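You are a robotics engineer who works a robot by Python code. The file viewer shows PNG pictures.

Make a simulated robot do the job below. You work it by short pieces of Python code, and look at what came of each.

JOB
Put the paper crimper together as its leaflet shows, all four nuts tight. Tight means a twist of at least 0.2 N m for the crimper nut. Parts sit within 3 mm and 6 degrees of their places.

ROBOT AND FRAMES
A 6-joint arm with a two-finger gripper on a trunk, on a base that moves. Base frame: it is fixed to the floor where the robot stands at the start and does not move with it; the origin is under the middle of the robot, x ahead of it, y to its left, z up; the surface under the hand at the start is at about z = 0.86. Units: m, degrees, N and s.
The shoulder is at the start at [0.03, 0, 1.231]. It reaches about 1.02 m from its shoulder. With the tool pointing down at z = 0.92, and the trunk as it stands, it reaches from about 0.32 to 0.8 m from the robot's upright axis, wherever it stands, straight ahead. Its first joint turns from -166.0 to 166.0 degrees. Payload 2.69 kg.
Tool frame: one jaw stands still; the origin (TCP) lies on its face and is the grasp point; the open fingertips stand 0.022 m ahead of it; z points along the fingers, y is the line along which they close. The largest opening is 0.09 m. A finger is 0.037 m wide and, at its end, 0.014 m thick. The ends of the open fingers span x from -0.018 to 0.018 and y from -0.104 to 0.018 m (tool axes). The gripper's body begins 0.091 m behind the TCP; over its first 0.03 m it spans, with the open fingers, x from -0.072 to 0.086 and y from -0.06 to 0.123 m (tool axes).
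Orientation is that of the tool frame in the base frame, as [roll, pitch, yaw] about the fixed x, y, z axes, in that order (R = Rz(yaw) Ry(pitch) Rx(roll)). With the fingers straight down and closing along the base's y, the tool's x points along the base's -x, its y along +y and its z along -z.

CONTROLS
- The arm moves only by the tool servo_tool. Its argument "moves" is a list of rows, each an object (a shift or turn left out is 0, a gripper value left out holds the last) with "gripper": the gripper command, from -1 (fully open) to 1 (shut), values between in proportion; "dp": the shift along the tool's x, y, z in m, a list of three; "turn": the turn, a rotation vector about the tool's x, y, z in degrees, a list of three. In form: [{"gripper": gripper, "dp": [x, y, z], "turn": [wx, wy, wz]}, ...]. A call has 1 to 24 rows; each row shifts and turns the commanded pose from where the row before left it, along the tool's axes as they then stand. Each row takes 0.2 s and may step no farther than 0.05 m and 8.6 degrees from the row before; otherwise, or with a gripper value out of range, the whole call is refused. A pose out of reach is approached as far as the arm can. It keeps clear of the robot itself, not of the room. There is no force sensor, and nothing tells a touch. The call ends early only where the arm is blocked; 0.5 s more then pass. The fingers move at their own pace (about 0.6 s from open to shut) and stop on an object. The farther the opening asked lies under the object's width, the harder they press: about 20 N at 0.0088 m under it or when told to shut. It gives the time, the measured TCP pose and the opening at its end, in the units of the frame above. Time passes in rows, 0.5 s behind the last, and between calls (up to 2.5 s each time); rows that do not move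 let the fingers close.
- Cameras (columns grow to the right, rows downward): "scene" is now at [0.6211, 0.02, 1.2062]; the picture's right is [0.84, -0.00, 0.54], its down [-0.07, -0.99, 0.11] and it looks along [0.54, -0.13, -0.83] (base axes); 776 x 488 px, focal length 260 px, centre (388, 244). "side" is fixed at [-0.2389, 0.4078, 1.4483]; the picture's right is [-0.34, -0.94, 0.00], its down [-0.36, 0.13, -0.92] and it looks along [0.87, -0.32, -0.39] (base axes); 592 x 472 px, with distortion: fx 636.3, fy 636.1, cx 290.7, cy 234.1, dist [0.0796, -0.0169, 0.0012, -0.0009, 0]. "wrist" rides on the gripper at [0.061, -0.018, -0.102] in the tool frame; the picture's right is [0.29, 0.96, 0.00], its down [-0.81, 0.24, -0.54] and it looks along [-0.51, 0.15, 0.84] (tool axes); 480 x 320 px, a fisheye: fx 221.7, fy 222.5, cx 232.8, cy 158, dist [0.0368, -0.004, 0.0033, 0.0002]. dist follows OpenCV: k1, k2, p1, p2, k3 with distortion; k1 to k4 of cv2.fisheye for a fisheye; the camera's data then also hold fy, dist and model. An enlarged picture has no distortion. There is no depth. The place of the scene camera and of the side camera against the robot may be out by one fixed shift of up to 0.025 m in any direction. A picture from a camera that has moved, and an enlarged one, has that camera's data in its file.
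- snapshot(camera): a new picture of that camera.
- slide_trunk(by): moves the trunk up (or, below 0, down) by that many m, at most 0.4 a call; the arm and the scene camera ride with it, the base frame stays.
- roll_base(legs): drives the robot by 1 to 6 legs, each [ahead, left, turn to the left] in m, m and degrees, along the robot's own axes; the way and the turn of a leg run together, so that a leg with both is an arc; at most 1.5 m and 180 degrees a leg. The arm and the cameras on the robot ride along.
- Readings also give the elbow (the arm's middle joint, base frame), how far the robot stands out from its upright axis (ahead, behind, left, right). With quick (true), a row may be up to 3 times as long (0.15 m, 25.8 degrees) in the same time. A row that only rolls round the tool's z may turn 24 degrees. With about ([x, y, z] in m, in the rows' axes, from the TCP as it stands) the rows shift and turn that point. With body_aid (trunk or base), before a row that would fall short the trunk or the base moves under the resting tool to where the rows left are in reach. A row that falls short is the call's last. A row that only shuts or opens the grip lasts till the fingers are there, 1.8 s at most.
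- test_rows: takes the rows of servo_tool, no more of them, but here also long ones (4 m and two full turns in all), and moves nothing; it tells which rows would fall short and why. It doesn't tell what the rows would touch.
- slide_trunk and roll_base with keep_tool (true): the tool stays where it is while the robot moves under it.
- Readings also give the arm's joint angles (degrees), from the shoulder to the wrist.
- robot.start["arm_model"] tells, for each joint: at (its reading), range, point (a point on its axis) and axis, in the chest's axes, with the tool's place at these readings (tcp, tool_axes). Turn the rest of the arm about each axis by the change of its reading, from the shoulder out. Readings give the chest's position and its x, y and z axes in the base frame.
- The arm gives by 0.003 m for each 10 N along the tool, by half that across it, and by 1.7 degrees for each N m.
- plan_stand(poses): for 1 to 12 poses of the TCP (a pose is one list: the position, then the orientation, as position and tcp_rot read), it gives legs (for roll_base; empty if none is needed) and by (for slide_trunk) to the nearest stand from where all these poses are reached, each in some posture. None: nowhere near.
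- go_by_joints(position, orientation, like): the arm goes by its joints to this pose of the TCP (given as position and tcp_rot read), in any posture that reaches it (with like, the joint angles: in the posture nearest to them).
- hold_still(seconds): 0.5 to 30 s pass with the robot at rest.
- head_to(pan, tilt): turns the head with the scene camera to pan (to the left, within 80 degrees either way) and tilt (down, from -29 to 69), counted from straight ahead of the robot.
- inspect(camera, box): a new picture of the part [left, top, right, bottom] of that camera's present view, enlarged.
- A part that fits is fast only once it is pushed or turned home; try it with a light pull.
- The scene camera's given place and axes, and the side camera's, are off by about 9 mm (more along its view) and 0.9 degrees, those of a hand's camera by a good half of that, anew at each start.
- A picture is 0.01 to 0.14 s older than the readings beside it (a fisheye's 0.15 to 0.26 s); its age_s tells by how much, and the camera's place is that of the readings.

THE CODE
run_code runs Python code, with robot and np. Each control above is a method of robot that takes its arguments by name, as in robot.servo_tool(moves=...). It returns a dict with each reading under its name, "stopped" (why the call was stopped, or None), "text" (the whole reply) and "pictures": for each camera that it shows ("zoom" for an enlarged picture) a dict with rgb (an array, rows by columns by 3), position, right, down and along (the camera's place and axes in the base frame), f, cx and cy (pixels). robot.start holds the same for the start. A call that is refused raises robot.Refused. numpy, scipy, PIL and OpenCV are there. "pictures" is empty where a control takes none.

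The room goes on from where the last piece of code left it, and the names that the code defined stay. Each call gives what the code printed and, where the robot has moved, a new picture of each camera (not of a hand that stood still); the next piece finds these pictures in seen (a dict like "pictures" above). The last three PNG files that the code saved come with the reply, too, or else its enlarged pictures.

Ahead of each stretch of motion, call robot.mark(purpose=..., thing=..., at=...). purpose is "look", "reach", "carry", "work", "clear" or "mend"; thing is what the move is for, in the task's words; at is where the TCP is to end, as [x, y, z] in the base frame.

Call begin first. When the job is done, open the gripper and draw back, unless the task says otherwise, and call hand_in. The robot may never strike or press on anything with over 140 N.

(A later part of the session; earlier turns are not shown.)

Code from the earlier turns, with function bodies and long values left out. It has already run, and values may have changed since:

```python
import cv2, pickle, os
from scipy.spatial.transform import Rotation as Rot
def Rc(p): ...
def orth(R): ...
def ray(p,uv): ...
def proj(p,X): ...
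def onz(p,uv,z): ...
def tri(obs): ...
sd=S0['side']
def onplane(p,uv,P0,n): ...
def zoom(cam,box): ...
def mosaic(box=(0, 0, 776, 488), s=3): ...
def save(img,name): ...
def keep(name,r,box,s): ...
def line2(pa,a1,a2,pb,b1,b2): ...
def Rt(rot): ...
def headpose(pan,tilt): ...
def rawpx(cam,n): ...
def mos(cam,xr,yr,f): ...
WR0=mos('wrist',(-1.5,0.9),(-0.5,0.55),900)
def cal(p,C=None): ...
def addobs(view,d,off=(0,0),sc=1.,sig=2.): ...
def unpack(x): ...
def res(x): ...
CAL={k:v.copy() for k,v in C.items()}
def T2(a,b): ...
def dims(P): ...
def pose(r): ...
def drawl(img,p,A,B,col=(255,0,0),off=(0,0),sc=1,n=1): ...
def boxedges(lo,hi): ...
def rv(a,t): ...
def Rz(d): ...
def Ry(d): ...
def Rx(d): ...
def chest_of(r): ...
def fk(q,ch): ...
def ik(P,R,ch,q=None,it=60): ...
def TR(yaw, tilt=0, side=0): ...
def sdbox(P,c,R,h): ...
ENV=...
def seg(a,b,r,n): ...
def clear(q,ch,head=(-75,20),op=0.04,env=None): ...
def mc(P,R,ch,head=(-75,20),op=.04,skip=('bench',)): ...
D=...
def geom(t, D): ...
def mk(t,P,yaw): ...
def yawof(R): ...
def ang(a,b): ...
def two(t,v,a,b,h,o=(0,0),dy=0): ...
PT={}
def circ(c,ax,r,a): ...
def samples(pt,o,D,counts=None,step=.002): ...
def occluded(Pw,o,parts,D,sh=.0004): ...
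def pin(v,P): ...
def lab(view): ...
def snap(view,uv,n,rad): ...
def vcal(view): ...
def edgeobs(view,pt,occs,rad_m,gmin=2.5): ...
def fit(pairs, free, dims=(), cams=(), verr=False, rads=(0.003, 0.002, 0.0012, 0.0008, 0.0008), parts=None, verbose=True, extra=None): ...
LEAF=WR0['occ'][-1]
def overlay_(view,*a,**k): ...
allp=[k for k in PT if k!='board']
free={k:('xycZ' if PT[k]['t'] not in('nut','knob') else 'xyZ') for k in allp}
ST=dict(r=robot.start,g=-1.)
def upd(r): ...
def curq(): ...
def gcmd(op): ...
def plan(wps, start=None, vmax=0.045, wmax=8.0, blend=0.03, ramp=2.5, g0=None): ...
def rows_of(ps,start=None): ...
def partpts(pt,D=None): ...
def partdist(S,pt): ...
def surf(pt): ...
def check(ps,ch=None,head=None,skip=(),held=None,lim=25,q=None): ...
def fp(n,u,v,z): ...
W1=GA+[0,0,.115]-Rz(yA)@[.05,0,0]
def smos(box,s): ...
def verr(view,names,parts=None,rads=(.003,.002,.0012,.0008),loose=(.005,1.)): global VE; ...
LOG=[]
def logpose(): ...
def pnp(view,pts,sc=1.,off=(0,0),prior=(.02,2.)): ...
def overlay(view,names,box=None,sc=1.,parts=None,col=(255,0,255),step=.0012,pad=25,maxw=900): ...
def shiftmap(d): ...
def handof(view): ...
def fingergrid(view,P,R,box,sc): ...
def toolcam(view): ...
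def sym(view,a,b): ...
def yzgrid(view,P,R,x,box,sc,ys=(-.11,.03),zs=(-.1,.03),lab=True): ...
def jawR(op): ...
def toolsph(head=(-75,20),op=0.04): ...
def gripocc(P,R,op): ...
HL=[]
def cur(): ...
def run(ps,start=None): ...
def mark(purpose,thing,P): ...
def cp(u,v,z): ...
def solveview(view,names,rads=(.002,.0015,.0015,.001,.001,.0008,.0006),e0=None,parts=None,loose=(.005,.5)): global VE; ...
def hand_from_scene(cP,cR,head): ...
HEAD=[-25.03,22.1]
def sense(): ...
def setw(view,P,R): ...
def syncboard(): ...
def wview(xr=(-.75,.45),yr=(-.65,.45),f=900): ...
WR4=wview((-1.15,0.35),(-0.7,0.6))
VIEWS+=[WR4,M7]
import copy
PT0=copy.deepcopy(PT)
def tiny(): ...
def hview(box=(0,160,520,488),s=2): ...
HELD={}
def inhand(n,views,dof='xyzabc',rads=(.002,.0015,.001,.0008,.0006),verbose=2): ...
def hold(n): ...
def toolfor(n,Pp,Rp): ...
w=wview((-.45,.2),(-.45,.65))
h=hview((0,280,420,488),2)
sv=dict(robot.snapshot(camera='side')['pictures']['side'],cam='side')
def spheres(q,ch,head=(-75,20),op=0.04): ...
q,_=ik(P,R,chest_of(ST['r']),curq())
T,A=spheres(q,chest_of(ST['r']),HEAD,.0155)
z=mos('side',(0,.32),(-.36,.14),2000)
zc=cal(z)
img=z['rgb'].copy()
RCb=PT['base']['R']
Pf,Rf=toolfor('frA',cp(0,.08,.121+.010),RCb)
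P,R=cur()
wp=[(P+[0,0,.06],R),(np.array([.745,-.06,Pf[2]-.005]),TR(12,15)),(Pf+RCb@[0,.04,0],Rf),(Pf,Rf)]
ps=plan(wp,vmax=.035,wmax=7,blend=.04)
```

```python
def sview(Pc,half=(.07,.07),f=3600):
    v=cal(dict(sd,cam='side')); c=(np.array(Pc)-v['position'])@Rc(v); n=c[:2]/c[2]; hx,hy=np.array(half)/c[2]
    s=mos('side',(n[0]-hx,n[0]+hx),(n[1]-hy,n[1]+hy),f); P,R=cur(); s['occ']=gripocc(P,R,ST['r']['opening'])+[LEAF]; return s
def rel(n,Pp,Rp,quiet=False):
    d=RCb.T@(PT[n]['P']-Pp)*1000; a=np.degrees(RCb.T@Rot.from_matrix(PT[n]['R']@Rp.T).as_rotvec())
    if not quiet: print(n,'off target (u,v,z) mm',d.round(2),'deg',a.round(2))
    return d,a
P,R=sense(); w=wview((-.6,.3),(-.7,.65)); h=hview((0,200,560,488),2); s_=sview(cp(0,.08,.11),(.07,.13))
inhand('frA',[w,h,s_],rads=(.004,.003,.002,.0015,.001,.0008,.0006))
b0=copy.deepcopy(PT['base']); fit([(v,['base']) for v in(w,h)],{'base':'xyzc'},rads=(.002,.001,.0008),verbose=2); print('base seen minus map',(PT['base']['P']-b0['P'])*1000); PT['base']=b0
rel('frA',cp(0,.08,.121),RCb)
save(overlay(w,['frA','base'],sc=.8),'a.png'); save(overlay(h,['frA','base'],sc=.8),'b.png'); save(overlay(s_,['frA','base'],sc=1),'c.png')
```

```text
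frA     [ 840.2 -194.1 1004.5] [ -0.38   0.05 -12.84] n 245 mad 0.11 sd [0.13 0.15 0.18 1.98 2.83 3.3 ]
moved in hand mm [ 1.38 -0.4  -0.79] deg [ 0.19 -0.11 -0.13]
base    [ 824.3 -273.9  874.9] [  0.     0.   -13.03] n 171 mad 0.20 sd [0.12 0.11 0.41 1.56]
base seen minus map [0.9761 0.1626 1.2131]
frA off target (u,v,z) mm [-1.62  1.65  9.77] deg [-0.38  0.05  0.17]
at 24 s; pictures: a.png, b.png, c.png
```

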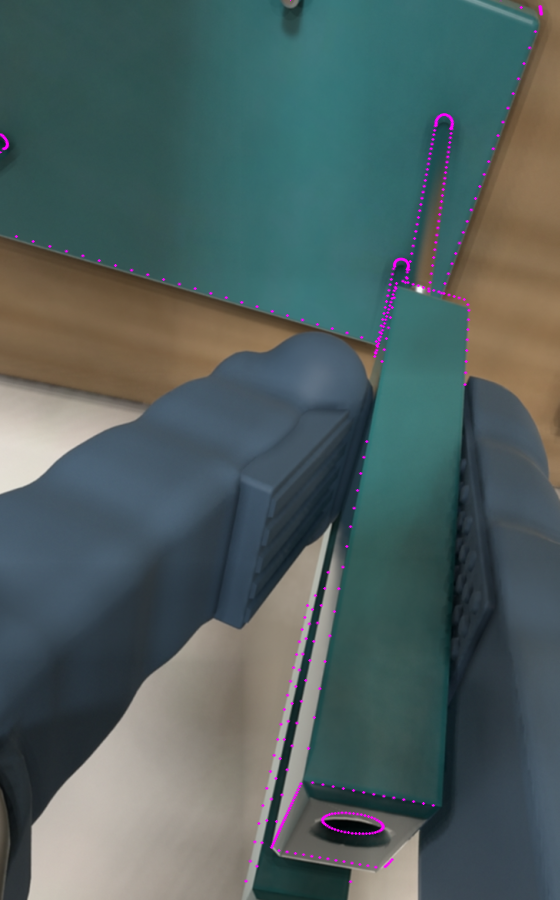

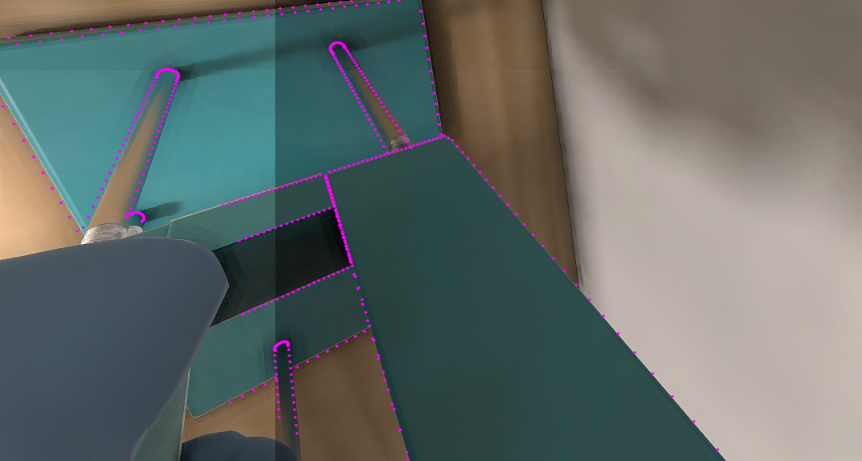

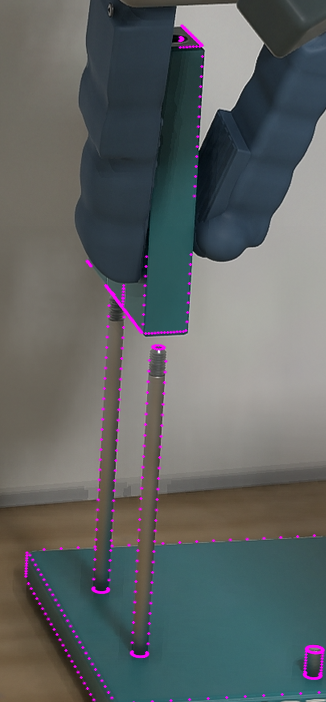

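```python
def edgeobs(view,pt,occs,rad_m,gmin=2.0):
    v=vcal(view);o=v['position'];P,T,cs=samples(pt,o,D);Rv=np.c_[v['right'],v['down'],v['along']];c=(P-o)@Rv;uv=pin(v,P);H,W=view['rgb'].shape[:2]
    ok=(c[:,2]>.02)&(uv[:,0]>8)&(uv[:,0]<W-8)&(uv[:,1]>8)&(uv[:,1]<H-8)
    if ok.sum()<5: return None
    ok[ok]=~occluded(P[ok],o,occs+view.get('occ',[]),D)
    t2=pin(v,P+T*1e-4)-uv; ln=np.linalg.norm(t2,axis=1); ok&=ln>.15e-4*v['f']/np.maximum(c[:,2],.02)
    if ok.sum()<5: return None
    n=np.c_[-t2[:,1],t2[:,0]]/np.maximum(ln,1e-12)[:,None]; idx=np.where(ok)[0]; ppm=v['f']/np.median(c[ok,2])
    off,g=snap(view,uv[idx],n[idx],max(3,round(rad_m*ppm))); k=g>gmin; idx,off,g=idx[k],off[k],g[k]
    if len(idx)<5: return None
    c=c[idx];n=n[idx];G=(v['f']/c[:,2:]*np.c_[n,-(n*c[:,:2]).sum(1)/c[:,2]])@Rv.T
    Gn=G/np.linalg.norm(G,axis=1)[:,None]; Pi=P[idx]; dr=(Pi-o)/np.linalg.norm(Pi-o,axis=1)[:,None]
    both=occluded(Pi+Gn*.0007+dr*.006,o,[pt],D,0)&occluded(Pi-Gn*.0007+dr*.006,o,[pt],D,0)
    ncirc=len(geom(pt['t'],D)[1]); hole=idx>=len(P)-sum(cs[len(cs)-ncirc:]) if ncirc else np.zeros(len(idx),bool)
    kind=np.where(both,np.where(hole,.7,.3),1.)
    pp=v['f']/c[:,2]; sig=np.hypot(.00018*pp,.6); w=kind*np.minimum(g/6,1)**.5/(1+(off/np.maximum(rad_m*pp*.4,sig*1.3))**2)**.5/sig
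    return dict(P=Pi,G=G,r=-off,w=w,idx=idx,cs=cs,o=o,Rv=Rv,ppm=pp)
HELD['frA']=(HELD['frA'][0]-np.array([1.38,-.4,-.79])/1000,Rot.from_rotvec(np.radians([-.19,.11,.13])).as_matrix()@HELD['frA'][1])
def snapshot_parts(view): view['parts']=copy.deepcopy(PT)
for v in VIEWS: v['parts']=PT0
PT['frA']['P']=P+R@HELD['frA'][0]; PT['frA']['R']=R@HELD['frA'][1]
WR5=wview((-1.0,1.25),(-.75,.35)); M8=hview((0,0,300,488),3); snapshot_parts(WR5); snapshot_parts(M8)
VIEWS+=[WR5,M8]
rest=[k for k in allp if k!='frA']
def ba(names,**k):
    pairs=[(v,[n for n in names if n not in v.get('skip',())]) for v in VIEWS]
    fit(pairs,{n:free[n] for n in names if n in free},cams=('scene','side','wrist'),verr=True,verbose=False,**k); syncboard()
    for c in CAL: print(c,(CAL[c]*1000).round(2))
    print('view err',[(v['cam'][0],round(float(np.linalg.norm(v['err'][:3])*1000),2)) for v in VIEWS if 'err' in v])
ba(rest,rads=(.0015,.001,.0008,.0006),dims=['BU','BV','BH','pH','sv','sp','gU','gV','gH','fH','fO','fT','fI','fS'])
print(PT['base']['P'],yawof(PT['base']['R']),{k:round(D[k]*1000,2) for k in['BU','BV','BH','pH','sv','sp','gU','gV','gH','fH','fO','fT','fI','fS']})
RCb=PT['base']['R']
inhand('frA',[w,h,s_],rads=(.001,.001,.0008,.0006)); rel('frA',cp(0,.08,.121),RCb)
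save(np.hstack([overlay(w,['frA','base'],box=(330,300,700,1215),sc=.6),cv2.resize(overlay(h,['frA','base'],box=(0,0,900,576),sc=1),None,fx=549/576,fy=549/576)]),'a.png')
```

```text
scene [  8.68   0.89   3.58   6.44   1.25 -17.43 -12.76  -0.93  -5.83]
side [ 6.15  8.68 -7.32  1.22 -2.79  0.77]
wrist [-1.84 -2.97 -7.07  5.01 -3.45 -2.12]
view err [('s', 0.11), ('s', 0.08), ('s', 0.07), ('s', 0.04), ('s', 0.03), ('s', 0.04), ('w', 0.11), ('w', 0.11), ('w', 0.06), ('w', 0.13), ('s', 0.06), ('w', 0.11), ('s', 0.18)]
[ 0.824  -0.274   0.8725] -13.008066751867343 {'BU': 69.29, 'BV': 99.46, 'BH': 11.64, 'pH': 121.07, 'sv': 79.81, 'sp': 28.96, 'gU': -54.9, 'gV': 21.94, 'gH': 10.86, 'fH': 103.57, 'fO': 39.86, 'fT': 7.95, 'fI': 12.44, 'fS': 14.11}
frA     [ 842.1 -194.3 1003.9] [ -0.24   0.07 -12.91] n 204 mad 0.12 sd [0.3  0.16 0.24 1.87 5.83 2.63]
moved in hand mm [-0.34 -0.13  0.27] deg [ 0.07 -0.09 -0.03]
frA off target (u,v,z) mm [-0.27  1.75 10.41] deg [-0.24  0.07  0.1 ]
at 24 s; pictures: a.png
```

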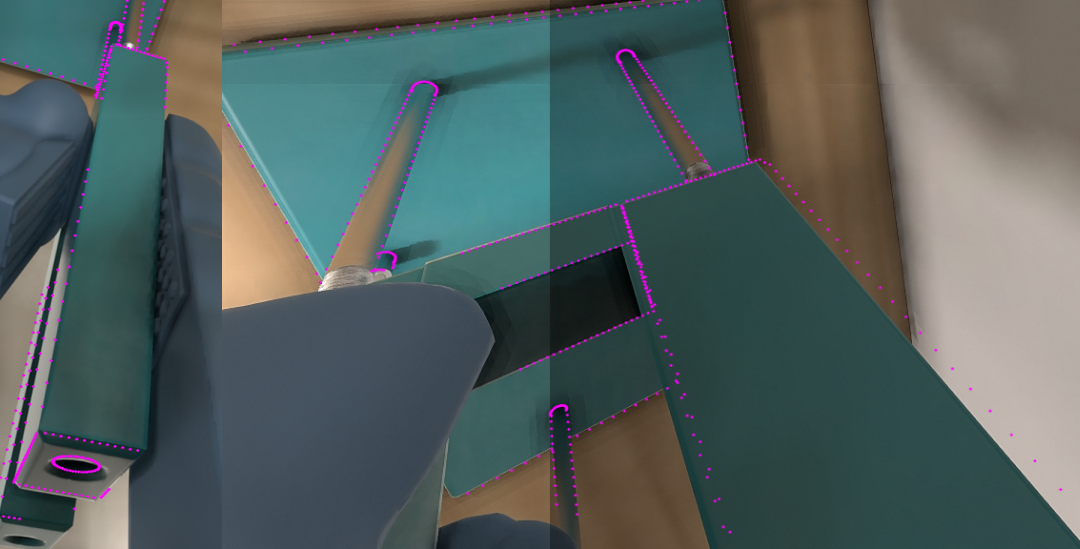

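```python
for views in([h],[w],[s_],[w,h,s_]):
    keepH=HELD['frA']; inhand('frA',views,rads=(.003,.003,.002,.002,.0015,.0015,.001,.001,.0008,.0006)); rel('frA',cp(0,.08,.121),RCb)
    if len(views)==1: HELD['frA']=keepH
    print()
save(np.hstack([overlay(w,['frA','base'],box=(330,300,700,1215),sc=.8),cv2.resize(overlay(h,['frA','base'],box=(0,0,900,576),sc=1),None,fx=732/576,fy=732/576)]),'a.png')
```

```text
frA     [ 840.3 -194.3 1003.3] [ -0.7   -0.07 -13.47] n 87 mad 0.09 sd [ 0.24  0.62  0.85 12.47  4.8   9.  ]
moved in hand mm [ 1.86 -0.42  0.12] deg [ 0.59 -0.13  0.42]
frA off target (u,v,z) mm [-2.03  1.33  9.82] deg [-0.7  -0.06 -0.46]

frA     [ 841.9 -193.3 1005. ] [  0.39  -0.58 -11.25] n 104 mad 0.24 sd [ 0.35  0.21  0.52  3.1  10.83  3.52]
moved in hand mm [ 0.11  0.91 -1.21] deg [-1.05 -0.65 -1.44]
frA off target (u,v,z) mm [-0.69  2.67 11.54] deg [ 0.4  -0.57  1.76]

frA     [ 846.  -198.2 1000. ] [ -0.22   0.78 -13.43] n 77 mad 0.11 sd [ 6.56  4.03  3.34 12.64 20.63 17.93]
moved in hand mm [-3.46 -2.95  5.01] deg [0.11 0.71 0.51]
frA off target (u,v,z) mm [ 4.38 -1.22  6.5 ] deg [-0.22  0.78 -0.42]

frA     [ 840.3 -194.3 1003.3] [ -0.53  -0.07 -12.87] n 245 mad 0.14 sd [0.2  0.13 0.17 1.77 3.75 2.39]
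moved in hand mm [ 1.86 -0.44  0.1 ] deg [ 0.27 -0.14 -0.12]
frA off target (u,v,z) mm [-2.04  1.31  9.83] deg [-0.53 -0.07  0.14]
at 24 s; pictures: a.png
```

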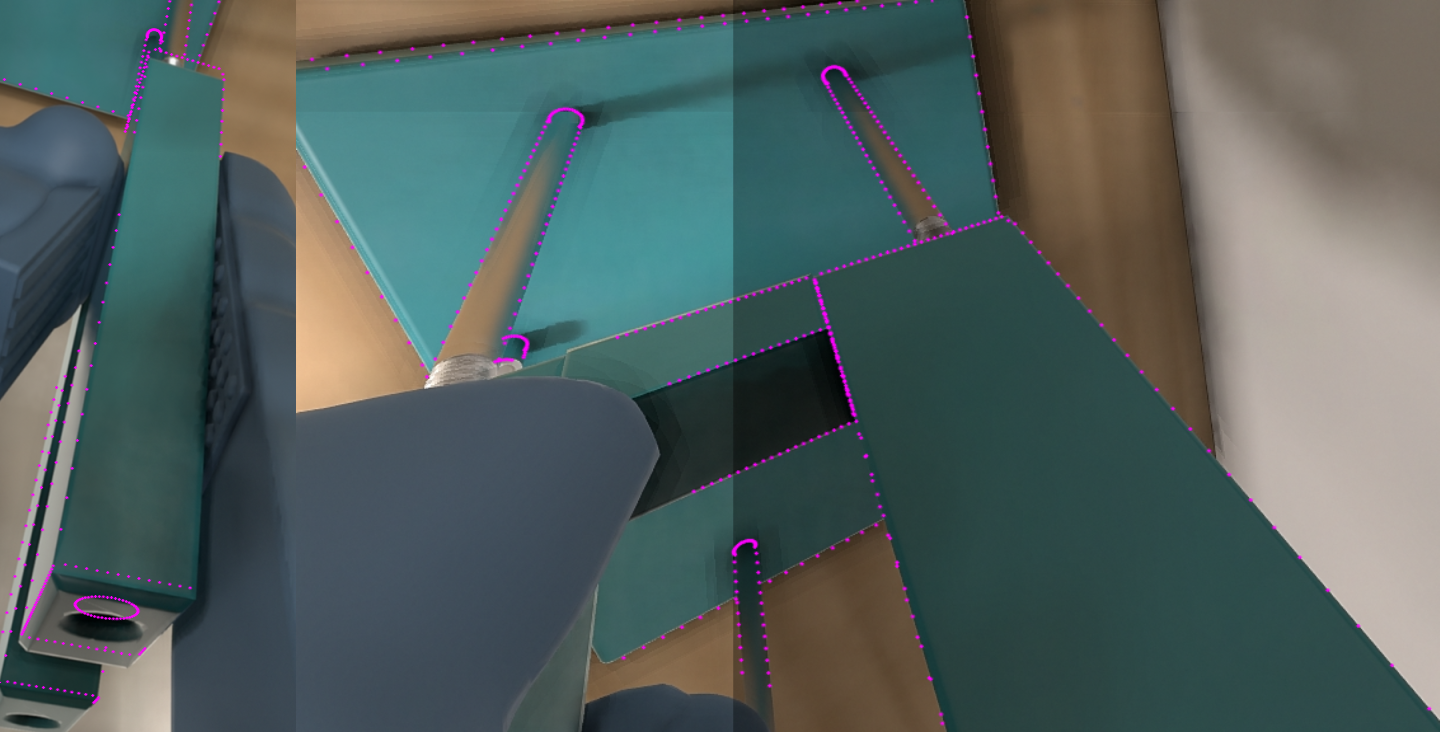

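```python
ds=np.array([.00093,-.0012,0]); Rw4=orth(Rc(WR4))
for p in PT0.values(): p['P']=p['P']+ds
shiftmap(ds); CAL['wrist'][:3]+=Rw4.T@ds
PT['frH']=PT['frA']; PT['frA']=copy.deepcopy(PT0['frA']); PT['frA']['P'][2]=PT['frB']['P'][2]
free['frH']='xyzabc'
late=[WR5,M8,w,h,s_]
for v in VIEWS: v['skip']=('frH',)
for v in late:
    v['skip']=('frA',); v['parts']={k:p for k,p in PT.items() if k!='frA'}
for v in VIEWS:
    if not any(v is x for x in late): v['parts']={k:p for k,p in PT.items() if k!='frH'}
VIEWS+=[w,h,s_]
VE=(.00012,.03)
ba(allp+['frH'],rads=(.002,.0015,.0015,.001,.001,.0008,.0006),dims=['BU','BV','BH','pH','sv','sp','gU','gV','gH','fH','fO','fT','fI','fS'])
print(PT['base']['P'],yawof(PT['base']['R']),PT['frB']['P'],{k:round(D[k]*1000,2) for k in['BU','BV','BH','pH','sv','sp','gU','gV','gH','fH','fO','fT','fI','fS']})
RCb=PT['base']['R']; rel('frH',cp(0,.08,.121),RCb)
P,R=cur(); print('pad plane',[(R.T@(fp('frH',-.0265,.008,z)-P)*1000).round(2) for z in(.025,.045,.085)])
print([(v['cam'][0],(v['err'][:3]*1000).round(2).tolist(),np.degrees(v['err'][3:]).round(2).tolist()) for v in VIEWS if v['cam']=='wrist'])
pp={k:p for k,p in PT.items() if k!='frA'}
save(np.hstack([overlay(w,['frH','base'],box=(330,300,700,1215),sc=.6,parts=pp),cv2.resize(overlay(h,['frH','base'],box=(0,0,900,576),sc=1,parts=pp),None,fx=549/576,fy=549/576)]),'a.png')
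```

```text
scene [  8.67   0.81   3.73   6.65   1.09 -17.7  -12.    -2.25  -0.55]
side [ 6.99  3.92 -8.87  1.52 -2.84  0.52]
wrist [ -3.42  -0.35 -11.12   4.46  -3.39  -2.74]
view err [('s', 0.06), ('s', 0.07), ('s', 0.04), ('s', 0.04), ('s', 0.03), ('s', 0.03), ('w', 0.07), ('w', 0.05), ('w', 0.06), ('w', 0.11), ('s', 0.02), ('w', 0.08), ('s', 0.05), ('w', 0.06), ('s', 0.04)]
[ 0.825  -0.2754  0.8778] -13.002124022816242 [0.781  0.1505 0.8718] {'BU': 69.18, 'BV': 99.35, 'BH': 12.32, 'pH': 120.84, 'sv': 79.85, 'sp': 28.95, 'gU': -54.88, 'gV': 22.0, 'gH': 10.57, 'fH': 103.69, 'fO': 39.91, 'fT': 7.94, 'fI': 12.46, 'fS': 14.12}
frH off target (u,v,z) mm [-2.23  1.34  9.65] deg [-0.31 -0.05  0.05]
pad plane [array([ 4.89, -0.42, 15.07]), array([-0.31, -0.44, -4.25]), array([-10.7 ,  -0.47, -42.87])]
[('w', [-0.02, 0.06, 0.01], [0.01, 0.0, 0.01]), ('w', [0.04, 0.03, -0.01], [-0.0, -0.01, -0.0]), ('w', [-0.05, 0.02, 0.01], [0.01, 0.01, 0.02]), ('w', [0.07, -0.04, 0.08], [0.0, -0.01, -0.01]), ('w', [0.02, -0.05, -0.06], [-0.01, 0.01, -0.02]), ('w', [-0.04, -0.03, -0.02], [-0.01, 0.01, -0.01])]
at 24 s; pictures: a.png
```

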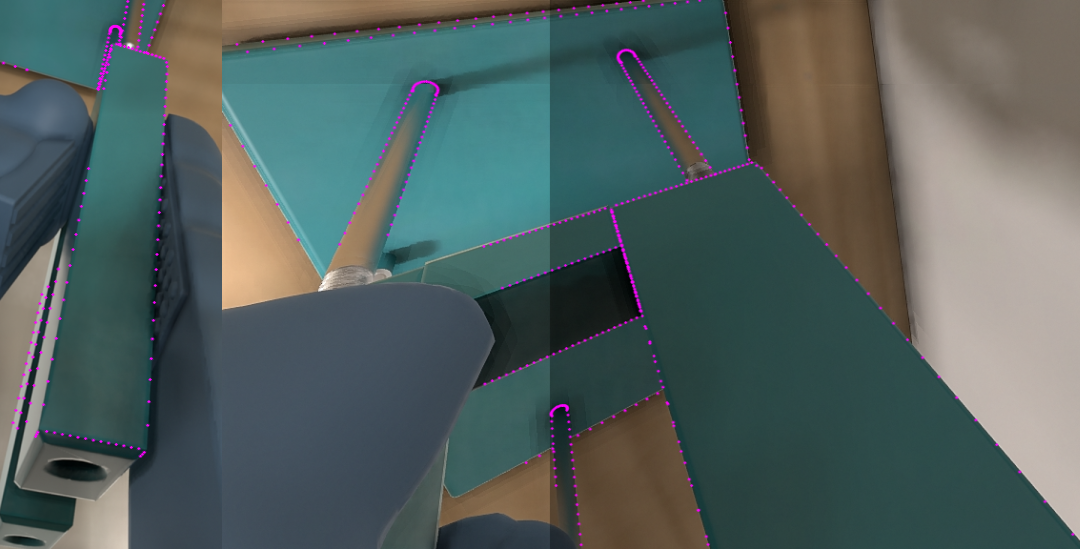

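```python
def fg(view,box,sc):
    v=vcal(view); P,R=cur(); img=cv2.resize(view['rgb'][box[1]:box[3],box[0]:box[2]],None,fx=sc,fy=sc,interpolation=cv2.INTER_CUBIC)
    for z in(.014,.016,.018,.02,.022):
        c=(255,255,0) if z<.021 else (255,0,0)
        drawl(img,v,P+R@(-.0175,0,z),P+R@(.0175,0,z),c,off=box[:2],sc=sc)
    for x in(-.0175,.0175): drawl(img,v,P+R@(x,0,-.04),P+R@(x,0,.022),(0,255,0),off=box[:2],sc=sc)
    return img
print(pin(vcal(s_),(P+R@[0,0,.02])[None]))
a=fg(s_,(110,260,230,380),4); b=fg(h,(60,220,360,520),1.6); c=fg(w,(500,440,660,600),3)
save(np.hstack([a,b,c]),'a.png')
```

```text
[[187.9948 269.6425]]
at 24 s; pictures: a.png
```

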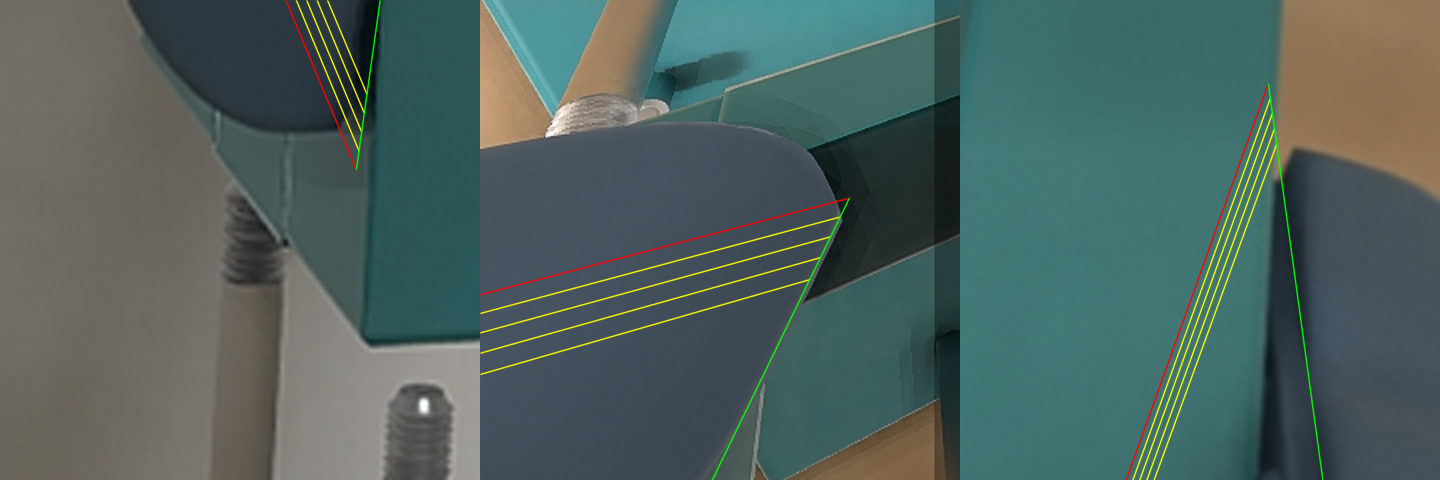

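```python
dz=np.array([0,0,-.0034]); shiftmap(dz); CAL['wrist'][:3]+=orth(Rc(WR0)).T@dz
def pinz(Hm,b,ix):
    i=ix['cscene'].start+8; Hm[i,i]+=1/.0003**2; b[i]+=(CAL['scene'][8]+.0041)/.0003**2
ba(allp+['frH'],rads=(.0015,.001,.0008,.0006),extra=pinz)
RCb=PT['base']['R']; CY=yawof(RCb); print(PT['base']['P'],PT['frB']['P']); rel('frH',cp(0,.08,.121),RCb)
P,R=sense(); print('pad plane',[(R.T@(fp('frH',-.0265,.008,z)-P)*1000).round(2) for z in(.025,.045,.085)])
PT['frA']=PT.pop('frH'); hold('frA')
for v in VIEWS: v['parts']=copy.deepcopy(v['parts']); v['skip']=('frA',)
a=fg(s_,(110,220,230,340),3); b=fg(h,(60,220,360,520),1.2); c=fg(w,(500,440,680,620),2)
save(np.hstack([a,b,c]),'a.png')
```

```text
scene [  8.76   0.75   3.63   6.88   1.19 -17.85 -12.17  -2.1   -3.78]
side [ 7.09  6.93 -8.17  1.57 -3.07  0.45]
wrist [-2.96 -2.42 -8.88  4.46 -3.49 -2.91]
view err [('s', 0.03), ('s', 0.08), ('s', 0.02), ('s', 0.06), ('s', 0.04), ('s', 0.05), ('w', 0.1), ('w', 0.14), ('w', 0.06), ('w', 0.11), ('s', 0.02), ('w', 0.13), ('s', 0.04), ('w', 0.08), ('s', 0.03)]
[ 0.8249 -0.2752  0.8746] [0.7808 0.1508 0.8687]
frH off target (u,v,z) mm [-2.24  1.32  9.56] deg [-0.34 -0.05  0.04]
pad plane [array([ 5.86, -0.24, 18.15]), array([ 0.67, -0.24, -1.17]), array([ -9.73,  -0.25, -39.79])]
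at 24 s; pictures: a.png
```

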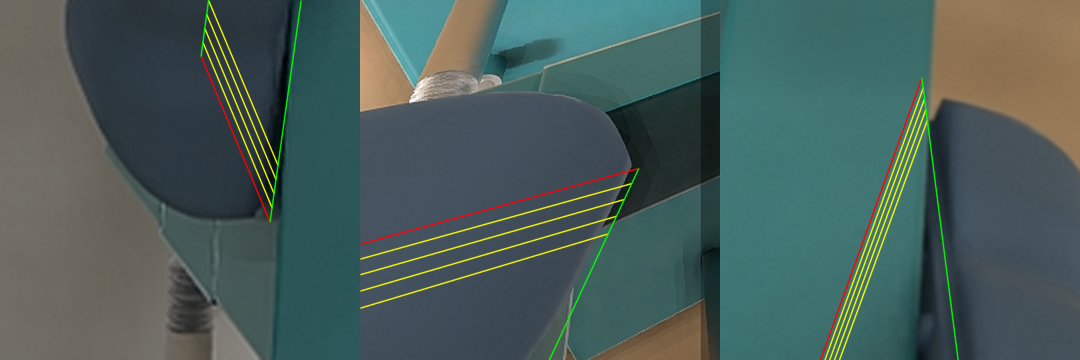

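```python
PADY=-.0003
def comp(a,s,t):  # apply the relative move s->t to pose a
    return a[0]+a[1]@s[1].T@(t[0]-s[0]), a[1]@s[1].T@t[1]
h3=hand_from_scene(LOG[3]['cP'],LOG[3]['cR'],(-35,-25.08)); h6=hand_from_scene(LOG[6]['cP'],LOG[6]['cR'],HEAD)
moves=[((LOG[3]['P'],LOG[3]['R']),(W1,TR(60.01,15)),h6),(h6,HL[0][4],HL[0][:2]),(HL[0][:2],HL[1][4],HL[1][:2]),(HL[1][:2],HL[2][4],HL[2][:2])]
for R00 in(h3[1],TR(0)):
    c=(h3[0],R00)
    for s,t,a in moves:
        c=comp(c,s,t); print('actual-commanded',((a[0]-c[0])*1000).round(1),np.degrees(Rot.from_matrix(a[1]@c[1].T).as_rotvec()).round(2),'| actual-aim',((a[0]-t[0])*1000).round(1))
    print()
print(np.degrees(Rot.from_matrix(h3[1]@TR(0).T).as_rotvec()))
t=robot.test_rows(moves=[dict(dp=[0,0,0.001])]); print(t['text']); tiny()
```

```text
actual-commanded [-1.3 -1.2  0.5] [-0.12  0.08 -0.14] | actual-aim [-2.2 -0.7  0.1]
actual-commanded [-1.  -1.6 -0.4] [-0.07 -0.08 -0.19] | actual-aim [ 0.4 -0.1 -0.8]
actual-commanded [-0.8 -1.4  0.3] [ 0.03 -0.03 -0.16] | actual-aim [0.2 0.2 0.7]
actual-commanded [-0.9  0.1 -0.3] [-0.1   0.16 -0.06] | actual-aim [ 0.5  2.1 -0.6]

actual-commanded [-1.5 -1.2  0.4] [-0.1   0.16 -0.14] | actual-aim [-2.2 -0.7  0.1]
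actual-commanded [-1.4 -1.5 -0.5] [-0.05 -0.   -0.19] | actual-aim [ 0.4 -0.1 -0.8]
actual-commanded [-1.2 -1.3  0.2] [ 0.05  0.06 -0.16] | actual-aim [0.2 0.2 0.7]
actual-commanded [-1.   0.2 -0.7] [-0.08  0.25 -0.06] | actual-aim [ 0.5  2.1 -0.6]

[0.0195 0.0825 0.0015]
every row is in reach
at 24 s; pictures: scene, wrist, side, a.png
```

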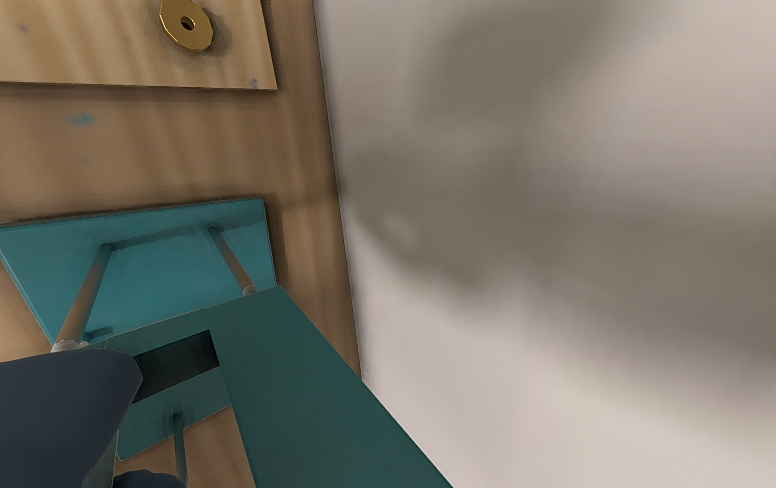

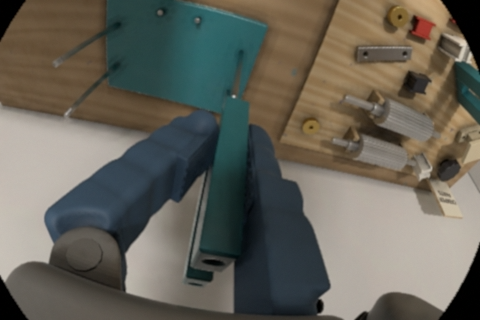

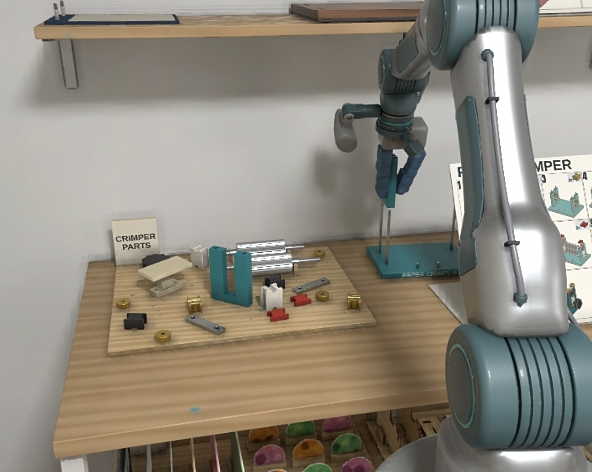

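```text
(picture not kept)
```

```python
c=(h3[0],h3[1])
for s,t,a in moves: c=comp(c,s,t)
ST['cmd']=c; BL_=[]
def run(ps,start=None,quiet=False):
    s0=start or cur(); rows=rows_of(ps,s0); r=None; qb=curq(); ch=chest_of(ST['r'])
    for i in range(0,len(rows),24):
        r=upd(robot.servo_tool(moves=rows[i:i+24]))
        if r['stopped']: print('STOPPED',r['stopped']); break
    ST['g']=ps[-1][2]; ST['aim']=(ps[-1][0],ps[-1][1]); P,R=sense(); Pr,Rr=pose(r)
    cs=[ST['cmd']]+[comp(ST['cmd'],s0,p) for p in ps]; ST['cmd']=cs[-1]; BL_.append(dict(cs=cs,P=P,R=R,ch=ch,q=qb,stopped=r['stopped']))
    for n in HELD: PT[n]['P']=P+R@HELD[n][0]; PT[n]['R']=R@HELD[n][1]
    if not quiet: print('t',r['t'],'pos',P,'err uvz',(RCb.T@(P-ps[-1][0])*1000).round(1),'deg',np.degrees(Rot.from_matrix(R@ps[-1][1].T).as_rotvec()).round(2),'act-cmd',((P-ST['cmd'][0])*1000).round(1),'open',r['opening'],'q',np.round(r['joint angles']).astype(int).tolist(),'chest z',r['chest position'][2])
    return r
Pf,Rf=toolfor('frA',cp(0,.08,.121+.002),RCb)
Pm,Rm=toolfor('frA',cp(0,.08,.121+.006),RCb)
r=run([(Pm,Rm,1.),(Pf,Rf,1.)]); rel('frA',cp(0,.08,.121),RCb)
```

```text
t 24.8 pos [ 0.8194 -0.1836  1.0419] err uvz [-0.4 -0.2  0.2] deg [ 0.21 -0.27  0.09] act-cmd [-1.3  0.  -0.1] open 0.0155 q [17, 30, 0, 83, 2, 52, -4] chest z 1.0523
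frA off target (u,v,z) mm [-0.2   0.04  2.23] deg [ 0.27 -0.21  0.09]
at 25 s; pictures: scene, wrist, side
```

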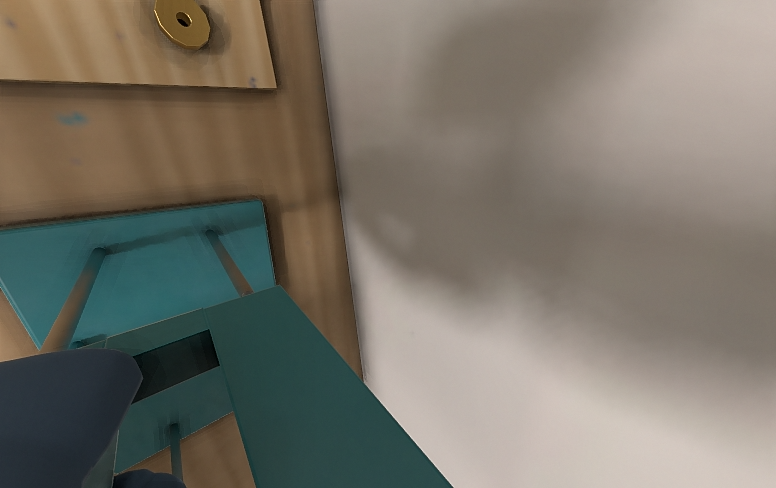

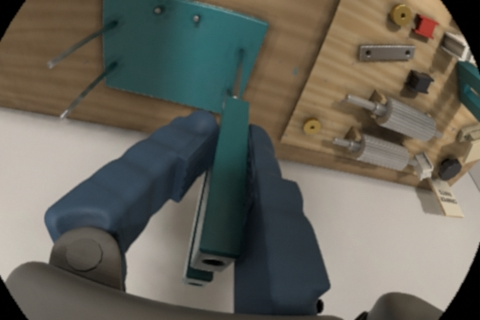

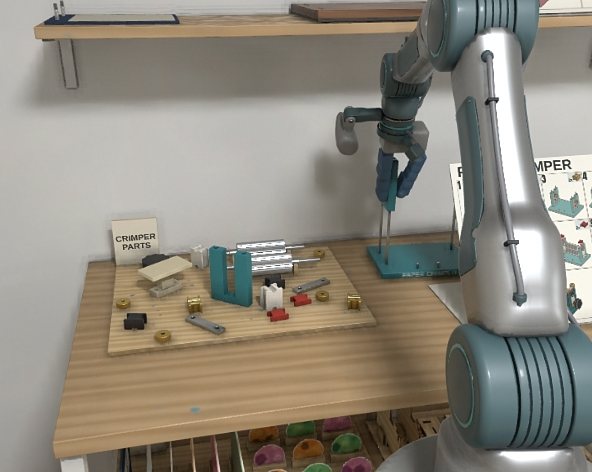

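```python
def line(P0,P1,R0,R1,g,step,first=None):
    L=np.linalg.norm(P1-P0); n=max(1,int(np.ceil(L/step))); dr=Rot.from_matrix(R0.T@R1).as_rotvec()
    return [(P0+(P1-P0)*t,R0@Rot.from_rotvec(dr*t).as_matrix(),g) for t in (np.arange(n)+1)/n]
P,R=cur(); Pf,Rf=toolfor('frA',cp(0,.08,.121-.012),RCb)
r=run(line(P,Pf,R,Rf,1.,.005))
w=wview((-.35,.15),(-.45,.65)); h=hview((100,244,488,488),2); inhand('frA',[w,h],rads=(.002,.0015,.001,.0008),verbose=0); d,a=rel('frA',cp(0,.08,0),RCb); tiny()
```

```text
t 25.9 pos [ 0.8197 -0.1829  1.0275] err uvz [-0.3  0.5 -0.2] deg [-0.14  0.08  0.08] act-cmd [-1.5  0.6 -0.2] open 0.0155 q [16, 31, 0, 84, 1, 50, -4] chest z 1.0523
moved in hand mm [-0.19  0.27 -0.54] deg [-0.21 -0.   -0.02]
frA off target (u,v,z) mm [ -0.29   0.65 109.41] deg [0.04 0.04 0.15]
at 26 s; pictures: scene, wrist, side, a.png
```

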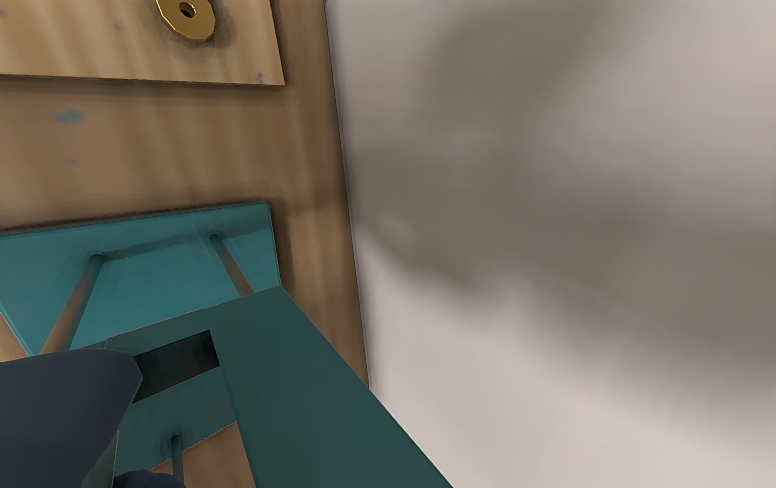

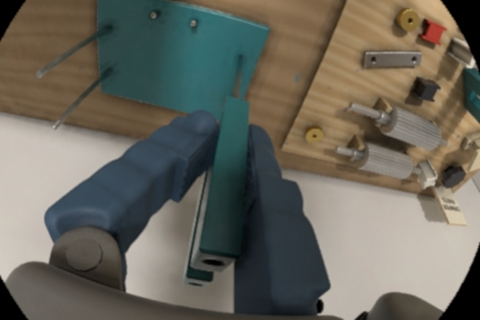

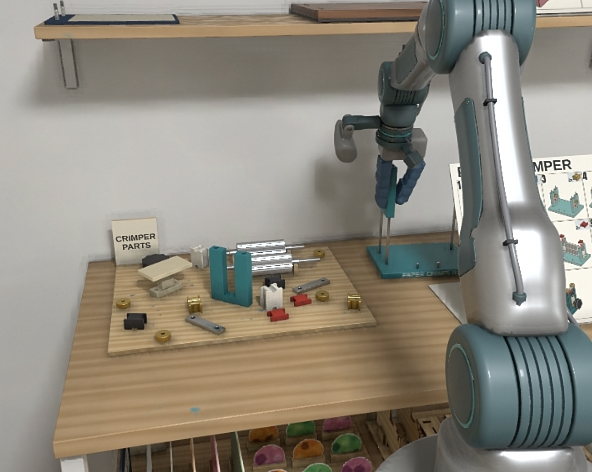

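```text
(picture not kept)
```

```python
Pf,Rf=toolfor('frA',cp(0,.08,0.),RCb)
ps=plan([(Pf,Rf)],vmax=.014,ramp=3); check(ps,skip=('frA',),lim=20); r=run(ps)
w=wview((-.35,.15),(-.45,.65)); h=hview((100,244,488,488),2); inhand('frA',[w,h],rads=(.002,.0015,.001,.0008),verbose=0); d,a=rel('frA',cp(0,.08,0),RCb)
s_=sview(cp(0,.08,.06),(.06,.09)); save(overlay(s_,['frA','base']),'a.png')
```

```text
rows 10 ik err 0.0000 q end [16. 38. 90.  1. 37. -4.] max dq [0. 1. 1. 0. 2. 0.] {'base': (-9, 4)}
t 28.3 pos [ 0.8201 -0.1839  0.9195] err uvz [ 0.4 -0.3  1.4] deg [ 0.1  -0.05 -0.32] act-cmd [-1.1  0.1  1.2] open 0.0155 q [16, 37, 0, 90, 1, 37, -4] chest z 1.0524
moved in hand mm [-0.08  0.01 -0.1 ] deg [-0.01 -0.13 -0.04]
frA off target (u,v,z) mm [ 0.4  -0.37  1.53] deg [ 0.11 -0.16 -0.28]
at 28 s; pictures: scene, wrist, side, a.png
```

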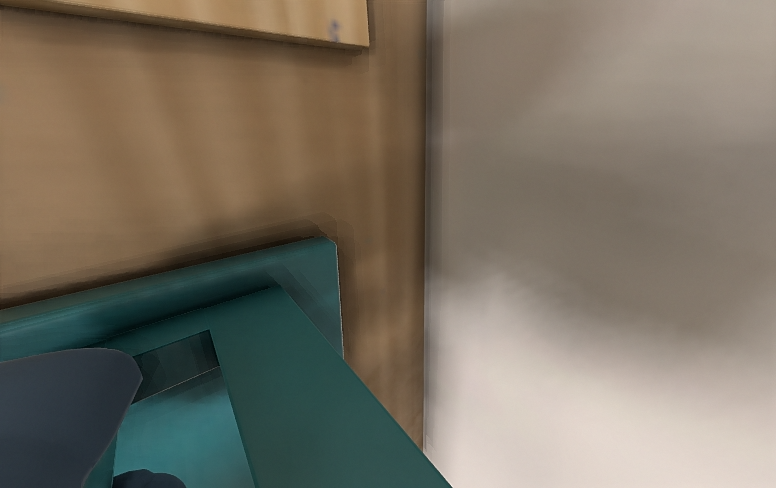

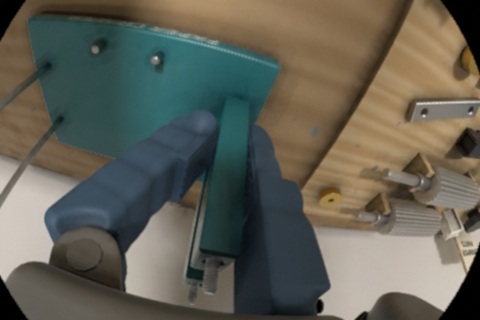

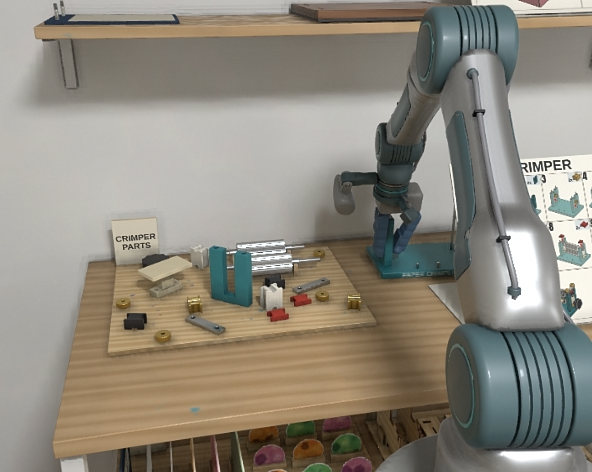

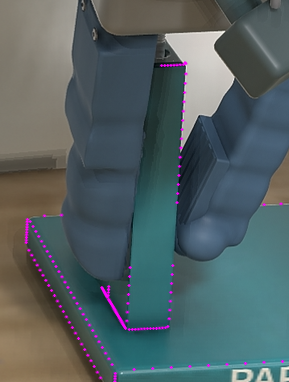

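```python
WR6=wview((-1.2,.9),(-.7,.3)); M9=hview((0,0,430,488),2)
b0=copy.deepcopy(PT['base']); fit([(v,['base']) for v in(WR6,M9)],{'base':'xyzc'},rads=(.002,.001,.0008),verbose=2); print('base seen minus map',(PT['base']['P']-b0['P'])*1000); PT['base']=b0
for v in(WR6,M9): snapshot_parts(v); v['skip']=('frA',)
VIEWS+=[WR6,M9]
def check(ps,ch=None,head=None,skip=(),held=None,lim=25,q=None,show=True,op0=None):
    ch=ch or chest_of(ST['r']); head=head or HEAD; q=curq() if q is None else q; worst={}; Q=[]; emax=0
    if isinstance(held,str): held=(held,*HELD[held],op0 or ST['r']['opening'])
    def note(k,v,i):
        if k not in worst or v<worst[k][0]: worst[k]=(round(v,1) if abs(v)<10 else round(v),i)
    for i,(p,r,g) in enumerate(ps):
        op=max((1-g)*.045,held[3] if held else (op0 or 0)); q,e=ik(p,r,ch,q); emax=max(emax,e); Q.append(np.degrees(q)); T,A=spheres(q,ch,head,op)
        for k,b in ENV.items():
            if k=='bench': continue
            note(k+'/hand',float((sdbox(T[:,:3],*b)-T[:,3]).min()*1000),i); note(k+'/arm',float((sdbox(A[:,:3],*b)-A[:,3]).min()*1000),i)
        Hs=None
        if held: Hs=surf(dict(t=PT[held[0]]['t'],P=p+r@held[1],R=r@held[2])); note('leaflet/held',float(sdbox(Hs[:,:3],*ENV['leaflet']).min()*1000),i)
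        for k,pt in PT.items():
            if k in skip or (held and k==held[0]) or (k!='board' and np.linalg.norm(pt['P']-p)>.33): continue
            S=np.r_[T,A]; d=partdist(S,pt); j=np.argmin(d); L=r.T@(S[j,:3]-p); who='pod' if L[1]>.04 else 'cam' if L[0]>.05 else 'body' if L[2]<-.095 else 'fix' if L[1]>0 else 'mov'
            note(k+':'+who,float(d[j]*1000),i)
            if held: note(k+'/held',float(partdist(Hs,pt).min()*1000),i)
    Q=np.array(Q); ST['worst']=worst; ST['Q']=Q; ST['ikerr']=emax
    if show: print('rows',len(ps),'ik err %.4f'%emax,'q end',Q[-1].round(0),'max dq',np.abs(np.diff(Q,axis=0)).max(0).round(0) if len(Q)>1 else '',{k:v for k,v in sorted(worst.items(),key=lambda x:x[1]) if v[0]<lim})
    return min(v[0] for v in worst.values())
for u in(-.0265,.0265):
  for tilt in(5,10,15,20):
    for hh in(.04,.046):
        check([(cp(u,-.072,z+hh),TR(CY,tilt),gcmd(.018)) for z in(.127,.09,.06,.03,0)],skip=('frB',),show=False); W=ST['worst']
        print(u,tilt,hh,{k:v for k,v in sorted(W.items(),key=lambda x:x[1]) if v[0]<30 and k not in('base:fix','base:mov')})
tiny()
```

```text
base    [ 824.9 -275.8  873.3] [  0.     0.   -13.23] n 105 mad 0.20 sd [0.16 0.16 0.37 2.3 ]
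base seen minus map [-0.0112 -0.6575 -1.3573]
-0.0265 5 0.04 {'shelf/arm': (15, 0), 'leaflet/hand': (15, 1)}
-0.0265 5 0.046 {'shelf/arm': (9.5, 0), 'leaflet/hand': (13, 1)}
-0.0265 10 0.04 {'leaflet/hand': (7.8, 0), 'leaflet/arm': (20, 4), 'shelf/arm': (22, 0)}
-0.0265 10 0.046 {'leaflet/hand': (8.2, 1), 'shelf/arm': (16, 0), 'leaflet/arm': (25, 4)}
-0.0265 15 0.04 {'leaflet/hand': (-3.1, 0), 'leaflet/arm': (4.0, 4), 'shelf/arm': (27, 0)}
-0.0265 15 0.046 {'leaflet/hand': (0.0, 0), 'leaflet/arm': (6.8, 4), 'shelf/arm': (22, 0)}
-0.0265 20 0.04 {'leaflet/arm': (-18, 4), 'leaflet/hand': (-12, 0)}
-0.0265 20 0.046 {'leaflet/arm': (-14, 4), 'leaflet/hand': (-11, 0)}
0.0265 5 0.04 {'shelf/arm': (15, 0)}
0.0265 5 0.046 {'shelf/arm': (10, 0)}
0.0265 10 0.04 {'shelf/arm': (15, 0)}
0.0265 10 0.046 {'shelf/arm': (9.6, 0)}
0.0265 15 0.04 {'shelf/arm': (20, 0), 'leaflet/arm': (29, 4)}
0.0265 15 0.046 {'shelf/arm': (15, 0)}
0.0265 20 0.04 {'base:body': (-1.1, 4), 'leaflet/arm': (18, 4), 'shelf/arm': (28, 0)}
0.0265 20 0.046 {'leaflet/arm': (22, 4), 'shelf/arm': (23, 0)}
at 28 s; pictures: a.png
```

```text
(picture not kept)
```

```python
def check(ps,ch=None,head=None,skip=(),held=None,lim=25,q=None,show=True,op0=None):
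    ch=ch or chest_of(ST['r']); head=head or HEAD; q=curq() if q is None else q; worst={}; Q=[]; emax=0
    if isinstance(held,str): held=(held,*HELD[held],op0 or ST['r']['opening'])
    def note(k,v,i):
        if k not in worst or v<worst[k][0]: worst[k]=(round(v,1) if abs(v)<10 else round(v),i)
    for i,(p,r,g) in enumerate(ps):
        op=max((1-g)*.045,held[3] if held else (op0 or 0)); q,e=ik(p,r,ch,q); emax=max(emax,e); Q.append(np.degrees(q)); T,A=spheres(q,ch,head,op)
        pf=fk(q,ch); T[:,:3]=((T[:,:3]-pf[0])@pf[1])@r.T+p
        S=np.r_[T,A]; L=(S[:,:3]-p)@r; who=np.where(np.arange(len(S))>=len(T),'arm',np.where(L[:,1]>.039,'pod',np.where(L[:,0]>.05,'cam',np.where(L[:,2]<-.095,'body',np.where(L[:,1]>0,'fix','mov')))))
        def rec(k,d):
            for w_ in set(who): note(k+':'+w_,float(d[who==w_].min()*1000),i)
        for k,b in ENV.items():
            if k!='bench': rec(k,sdbox(S[:,:3],*b)-S[:,3])
        Hs=None
        if held: Hs=surf(dict(t=PT[held[0]]['t'],P=p+r@held[1],R=r@held[2])); note('leaflet/held',float(sdbox(Hs[:,:3],*ENV['leaflet']).min()*1000),i)
        for k,pt in PT.items():
            if k in skip or (held and k==held[0]) or (k!='board' and np.linalg.norm(pt['P']-p)>.33): continue
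            rec(k,partdist(S,pt))
            if held: note(k+'/held',float(partdist(Hs,pt).min()*1000),i)
    Q=np.array(Q); ST['worst']=worst; ST['Q']=Q; ST['ikerr']=emax
    if show: print('rows',len(ps),'ik err %.4f'%emax,'q end',Q[-1].round(0),'max dq',np.abs(np.diff(Q,axis=0)).max(0).round(0) if len(Q)>1 else '',{str(k):v for k,v in sorted(worst.items(),key=lambda x:x[1]) if v[0]<lim})
    return min(v[0] for v in worst.values())
def dens(ps,k=3):
    out=[];prev=(*cur(),ST['g'])
    for p in ps:
        out+=[(a,b,prev[2]+(p[2]-prev[2])*(j+1)/k) for j,(a,b,_) in enumerate(line(prev[0],p[0],prev[1],p[1],0,max(np.linalg.norm(p[0]-prev[0]),1e-9)/k*1.0001))]; prev=p
    return out
check([(cp(-.021,-.072,z+.04),TR(CY,7),gcmd(.018)) for z in(.127,.11,.09,.06,.03,0)],skip=('frB',),lim=30)
P,R=cur(); HELD.pop('frA'); PT['frA']['P']=cp(0,.08,0); PT['frA']['R']=RCb.copy()
yB=yawof(PT['frB']['R']); RBg=TR(yB,7); GB=fp('frB',-.021,.008+.0015,.040)
g1=gcmd(.027); P1=P+R@[0,.002,0]
rel_=[(P,R,g1),(P1,R,g1)]
wp=[(P1+RCb@[-.045,.001,.025],R,.028),(np.array([.735,-.02,.985]),TR(25,10),.03),(GB+Rz(yB)@[-.05,.003,.06],RBg,.03),(GB+Rz(yB)@[-.012,.001,.018],RBg,.028),(GB,RBg,.027)]
ps=rel_+plan(wp,start=(P1,R),g0=g1,vmax=.04,blend=[.015,.05,.025,.01]); check(dens(ps),lim=20,op0=.016)
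```

```text
rows 6 ik err 0.0000 q end [ 30.  47.  73.   3.  54. -18.] max dq [0. 2. 2. 0. 4. 0.] {'base:mov': (4.7, 5), 'base:fix': (5.0, 5), 'base:body': (9.4, 5), 'leaflet:cam': (14, 1), 'shelf:arm': (16, 0), 'leaflet:arm': (29, 5)}
rows 43 ik err 0.0000 q end [-13.  35.  97.   5.  43. -36.] max dq [1. 1. 2. 1. 1. 2.] {'frA:mov': (-2.6, 0), 'frA:fix': (-0.2, 0), 'frB:fix': (1.6, 42), 'base:mov': (3.3, 0), 'base:fix': (5.1, 0), 'frB:mov': (6.9, 42), 'base:body': (14, 3), 'white1:mov': (15, 38), 'board:fix': (17, 42), 'white1:fix': (19, 37)}
at 28 s; pictures: none, as the robot has not moved
```

```python
mark('clear','first side frame',wp[0][0]); r=run(ps[:2],quiet=True); print(r['opening'])
mark('reach','second side frame',GB); ps=plan(wp,vmax=.04,blend=[.015,.05,.025,.01]); r=run(ps)
P,R=cur(); print('frame face in tool',R.T@(fp('frB',-.021,.008,.04)-P)*1000)
```

```text
0.0264
t 33.1 pos [0.7577 0.1408 0.9081] err uvz [-1.  -2.3 -0.7] deg [-0.11 -0.31  0.28] act-cmd [-0.7 -1.5 -0.2] open 0.0264 q [-12, 34, 0, 98, 5, 42, -36] chest z 1.0514
frame face in tool [-2.5249 -1.1152 -0.3387]
at 33 s; pictures: scene, wrist, side
```

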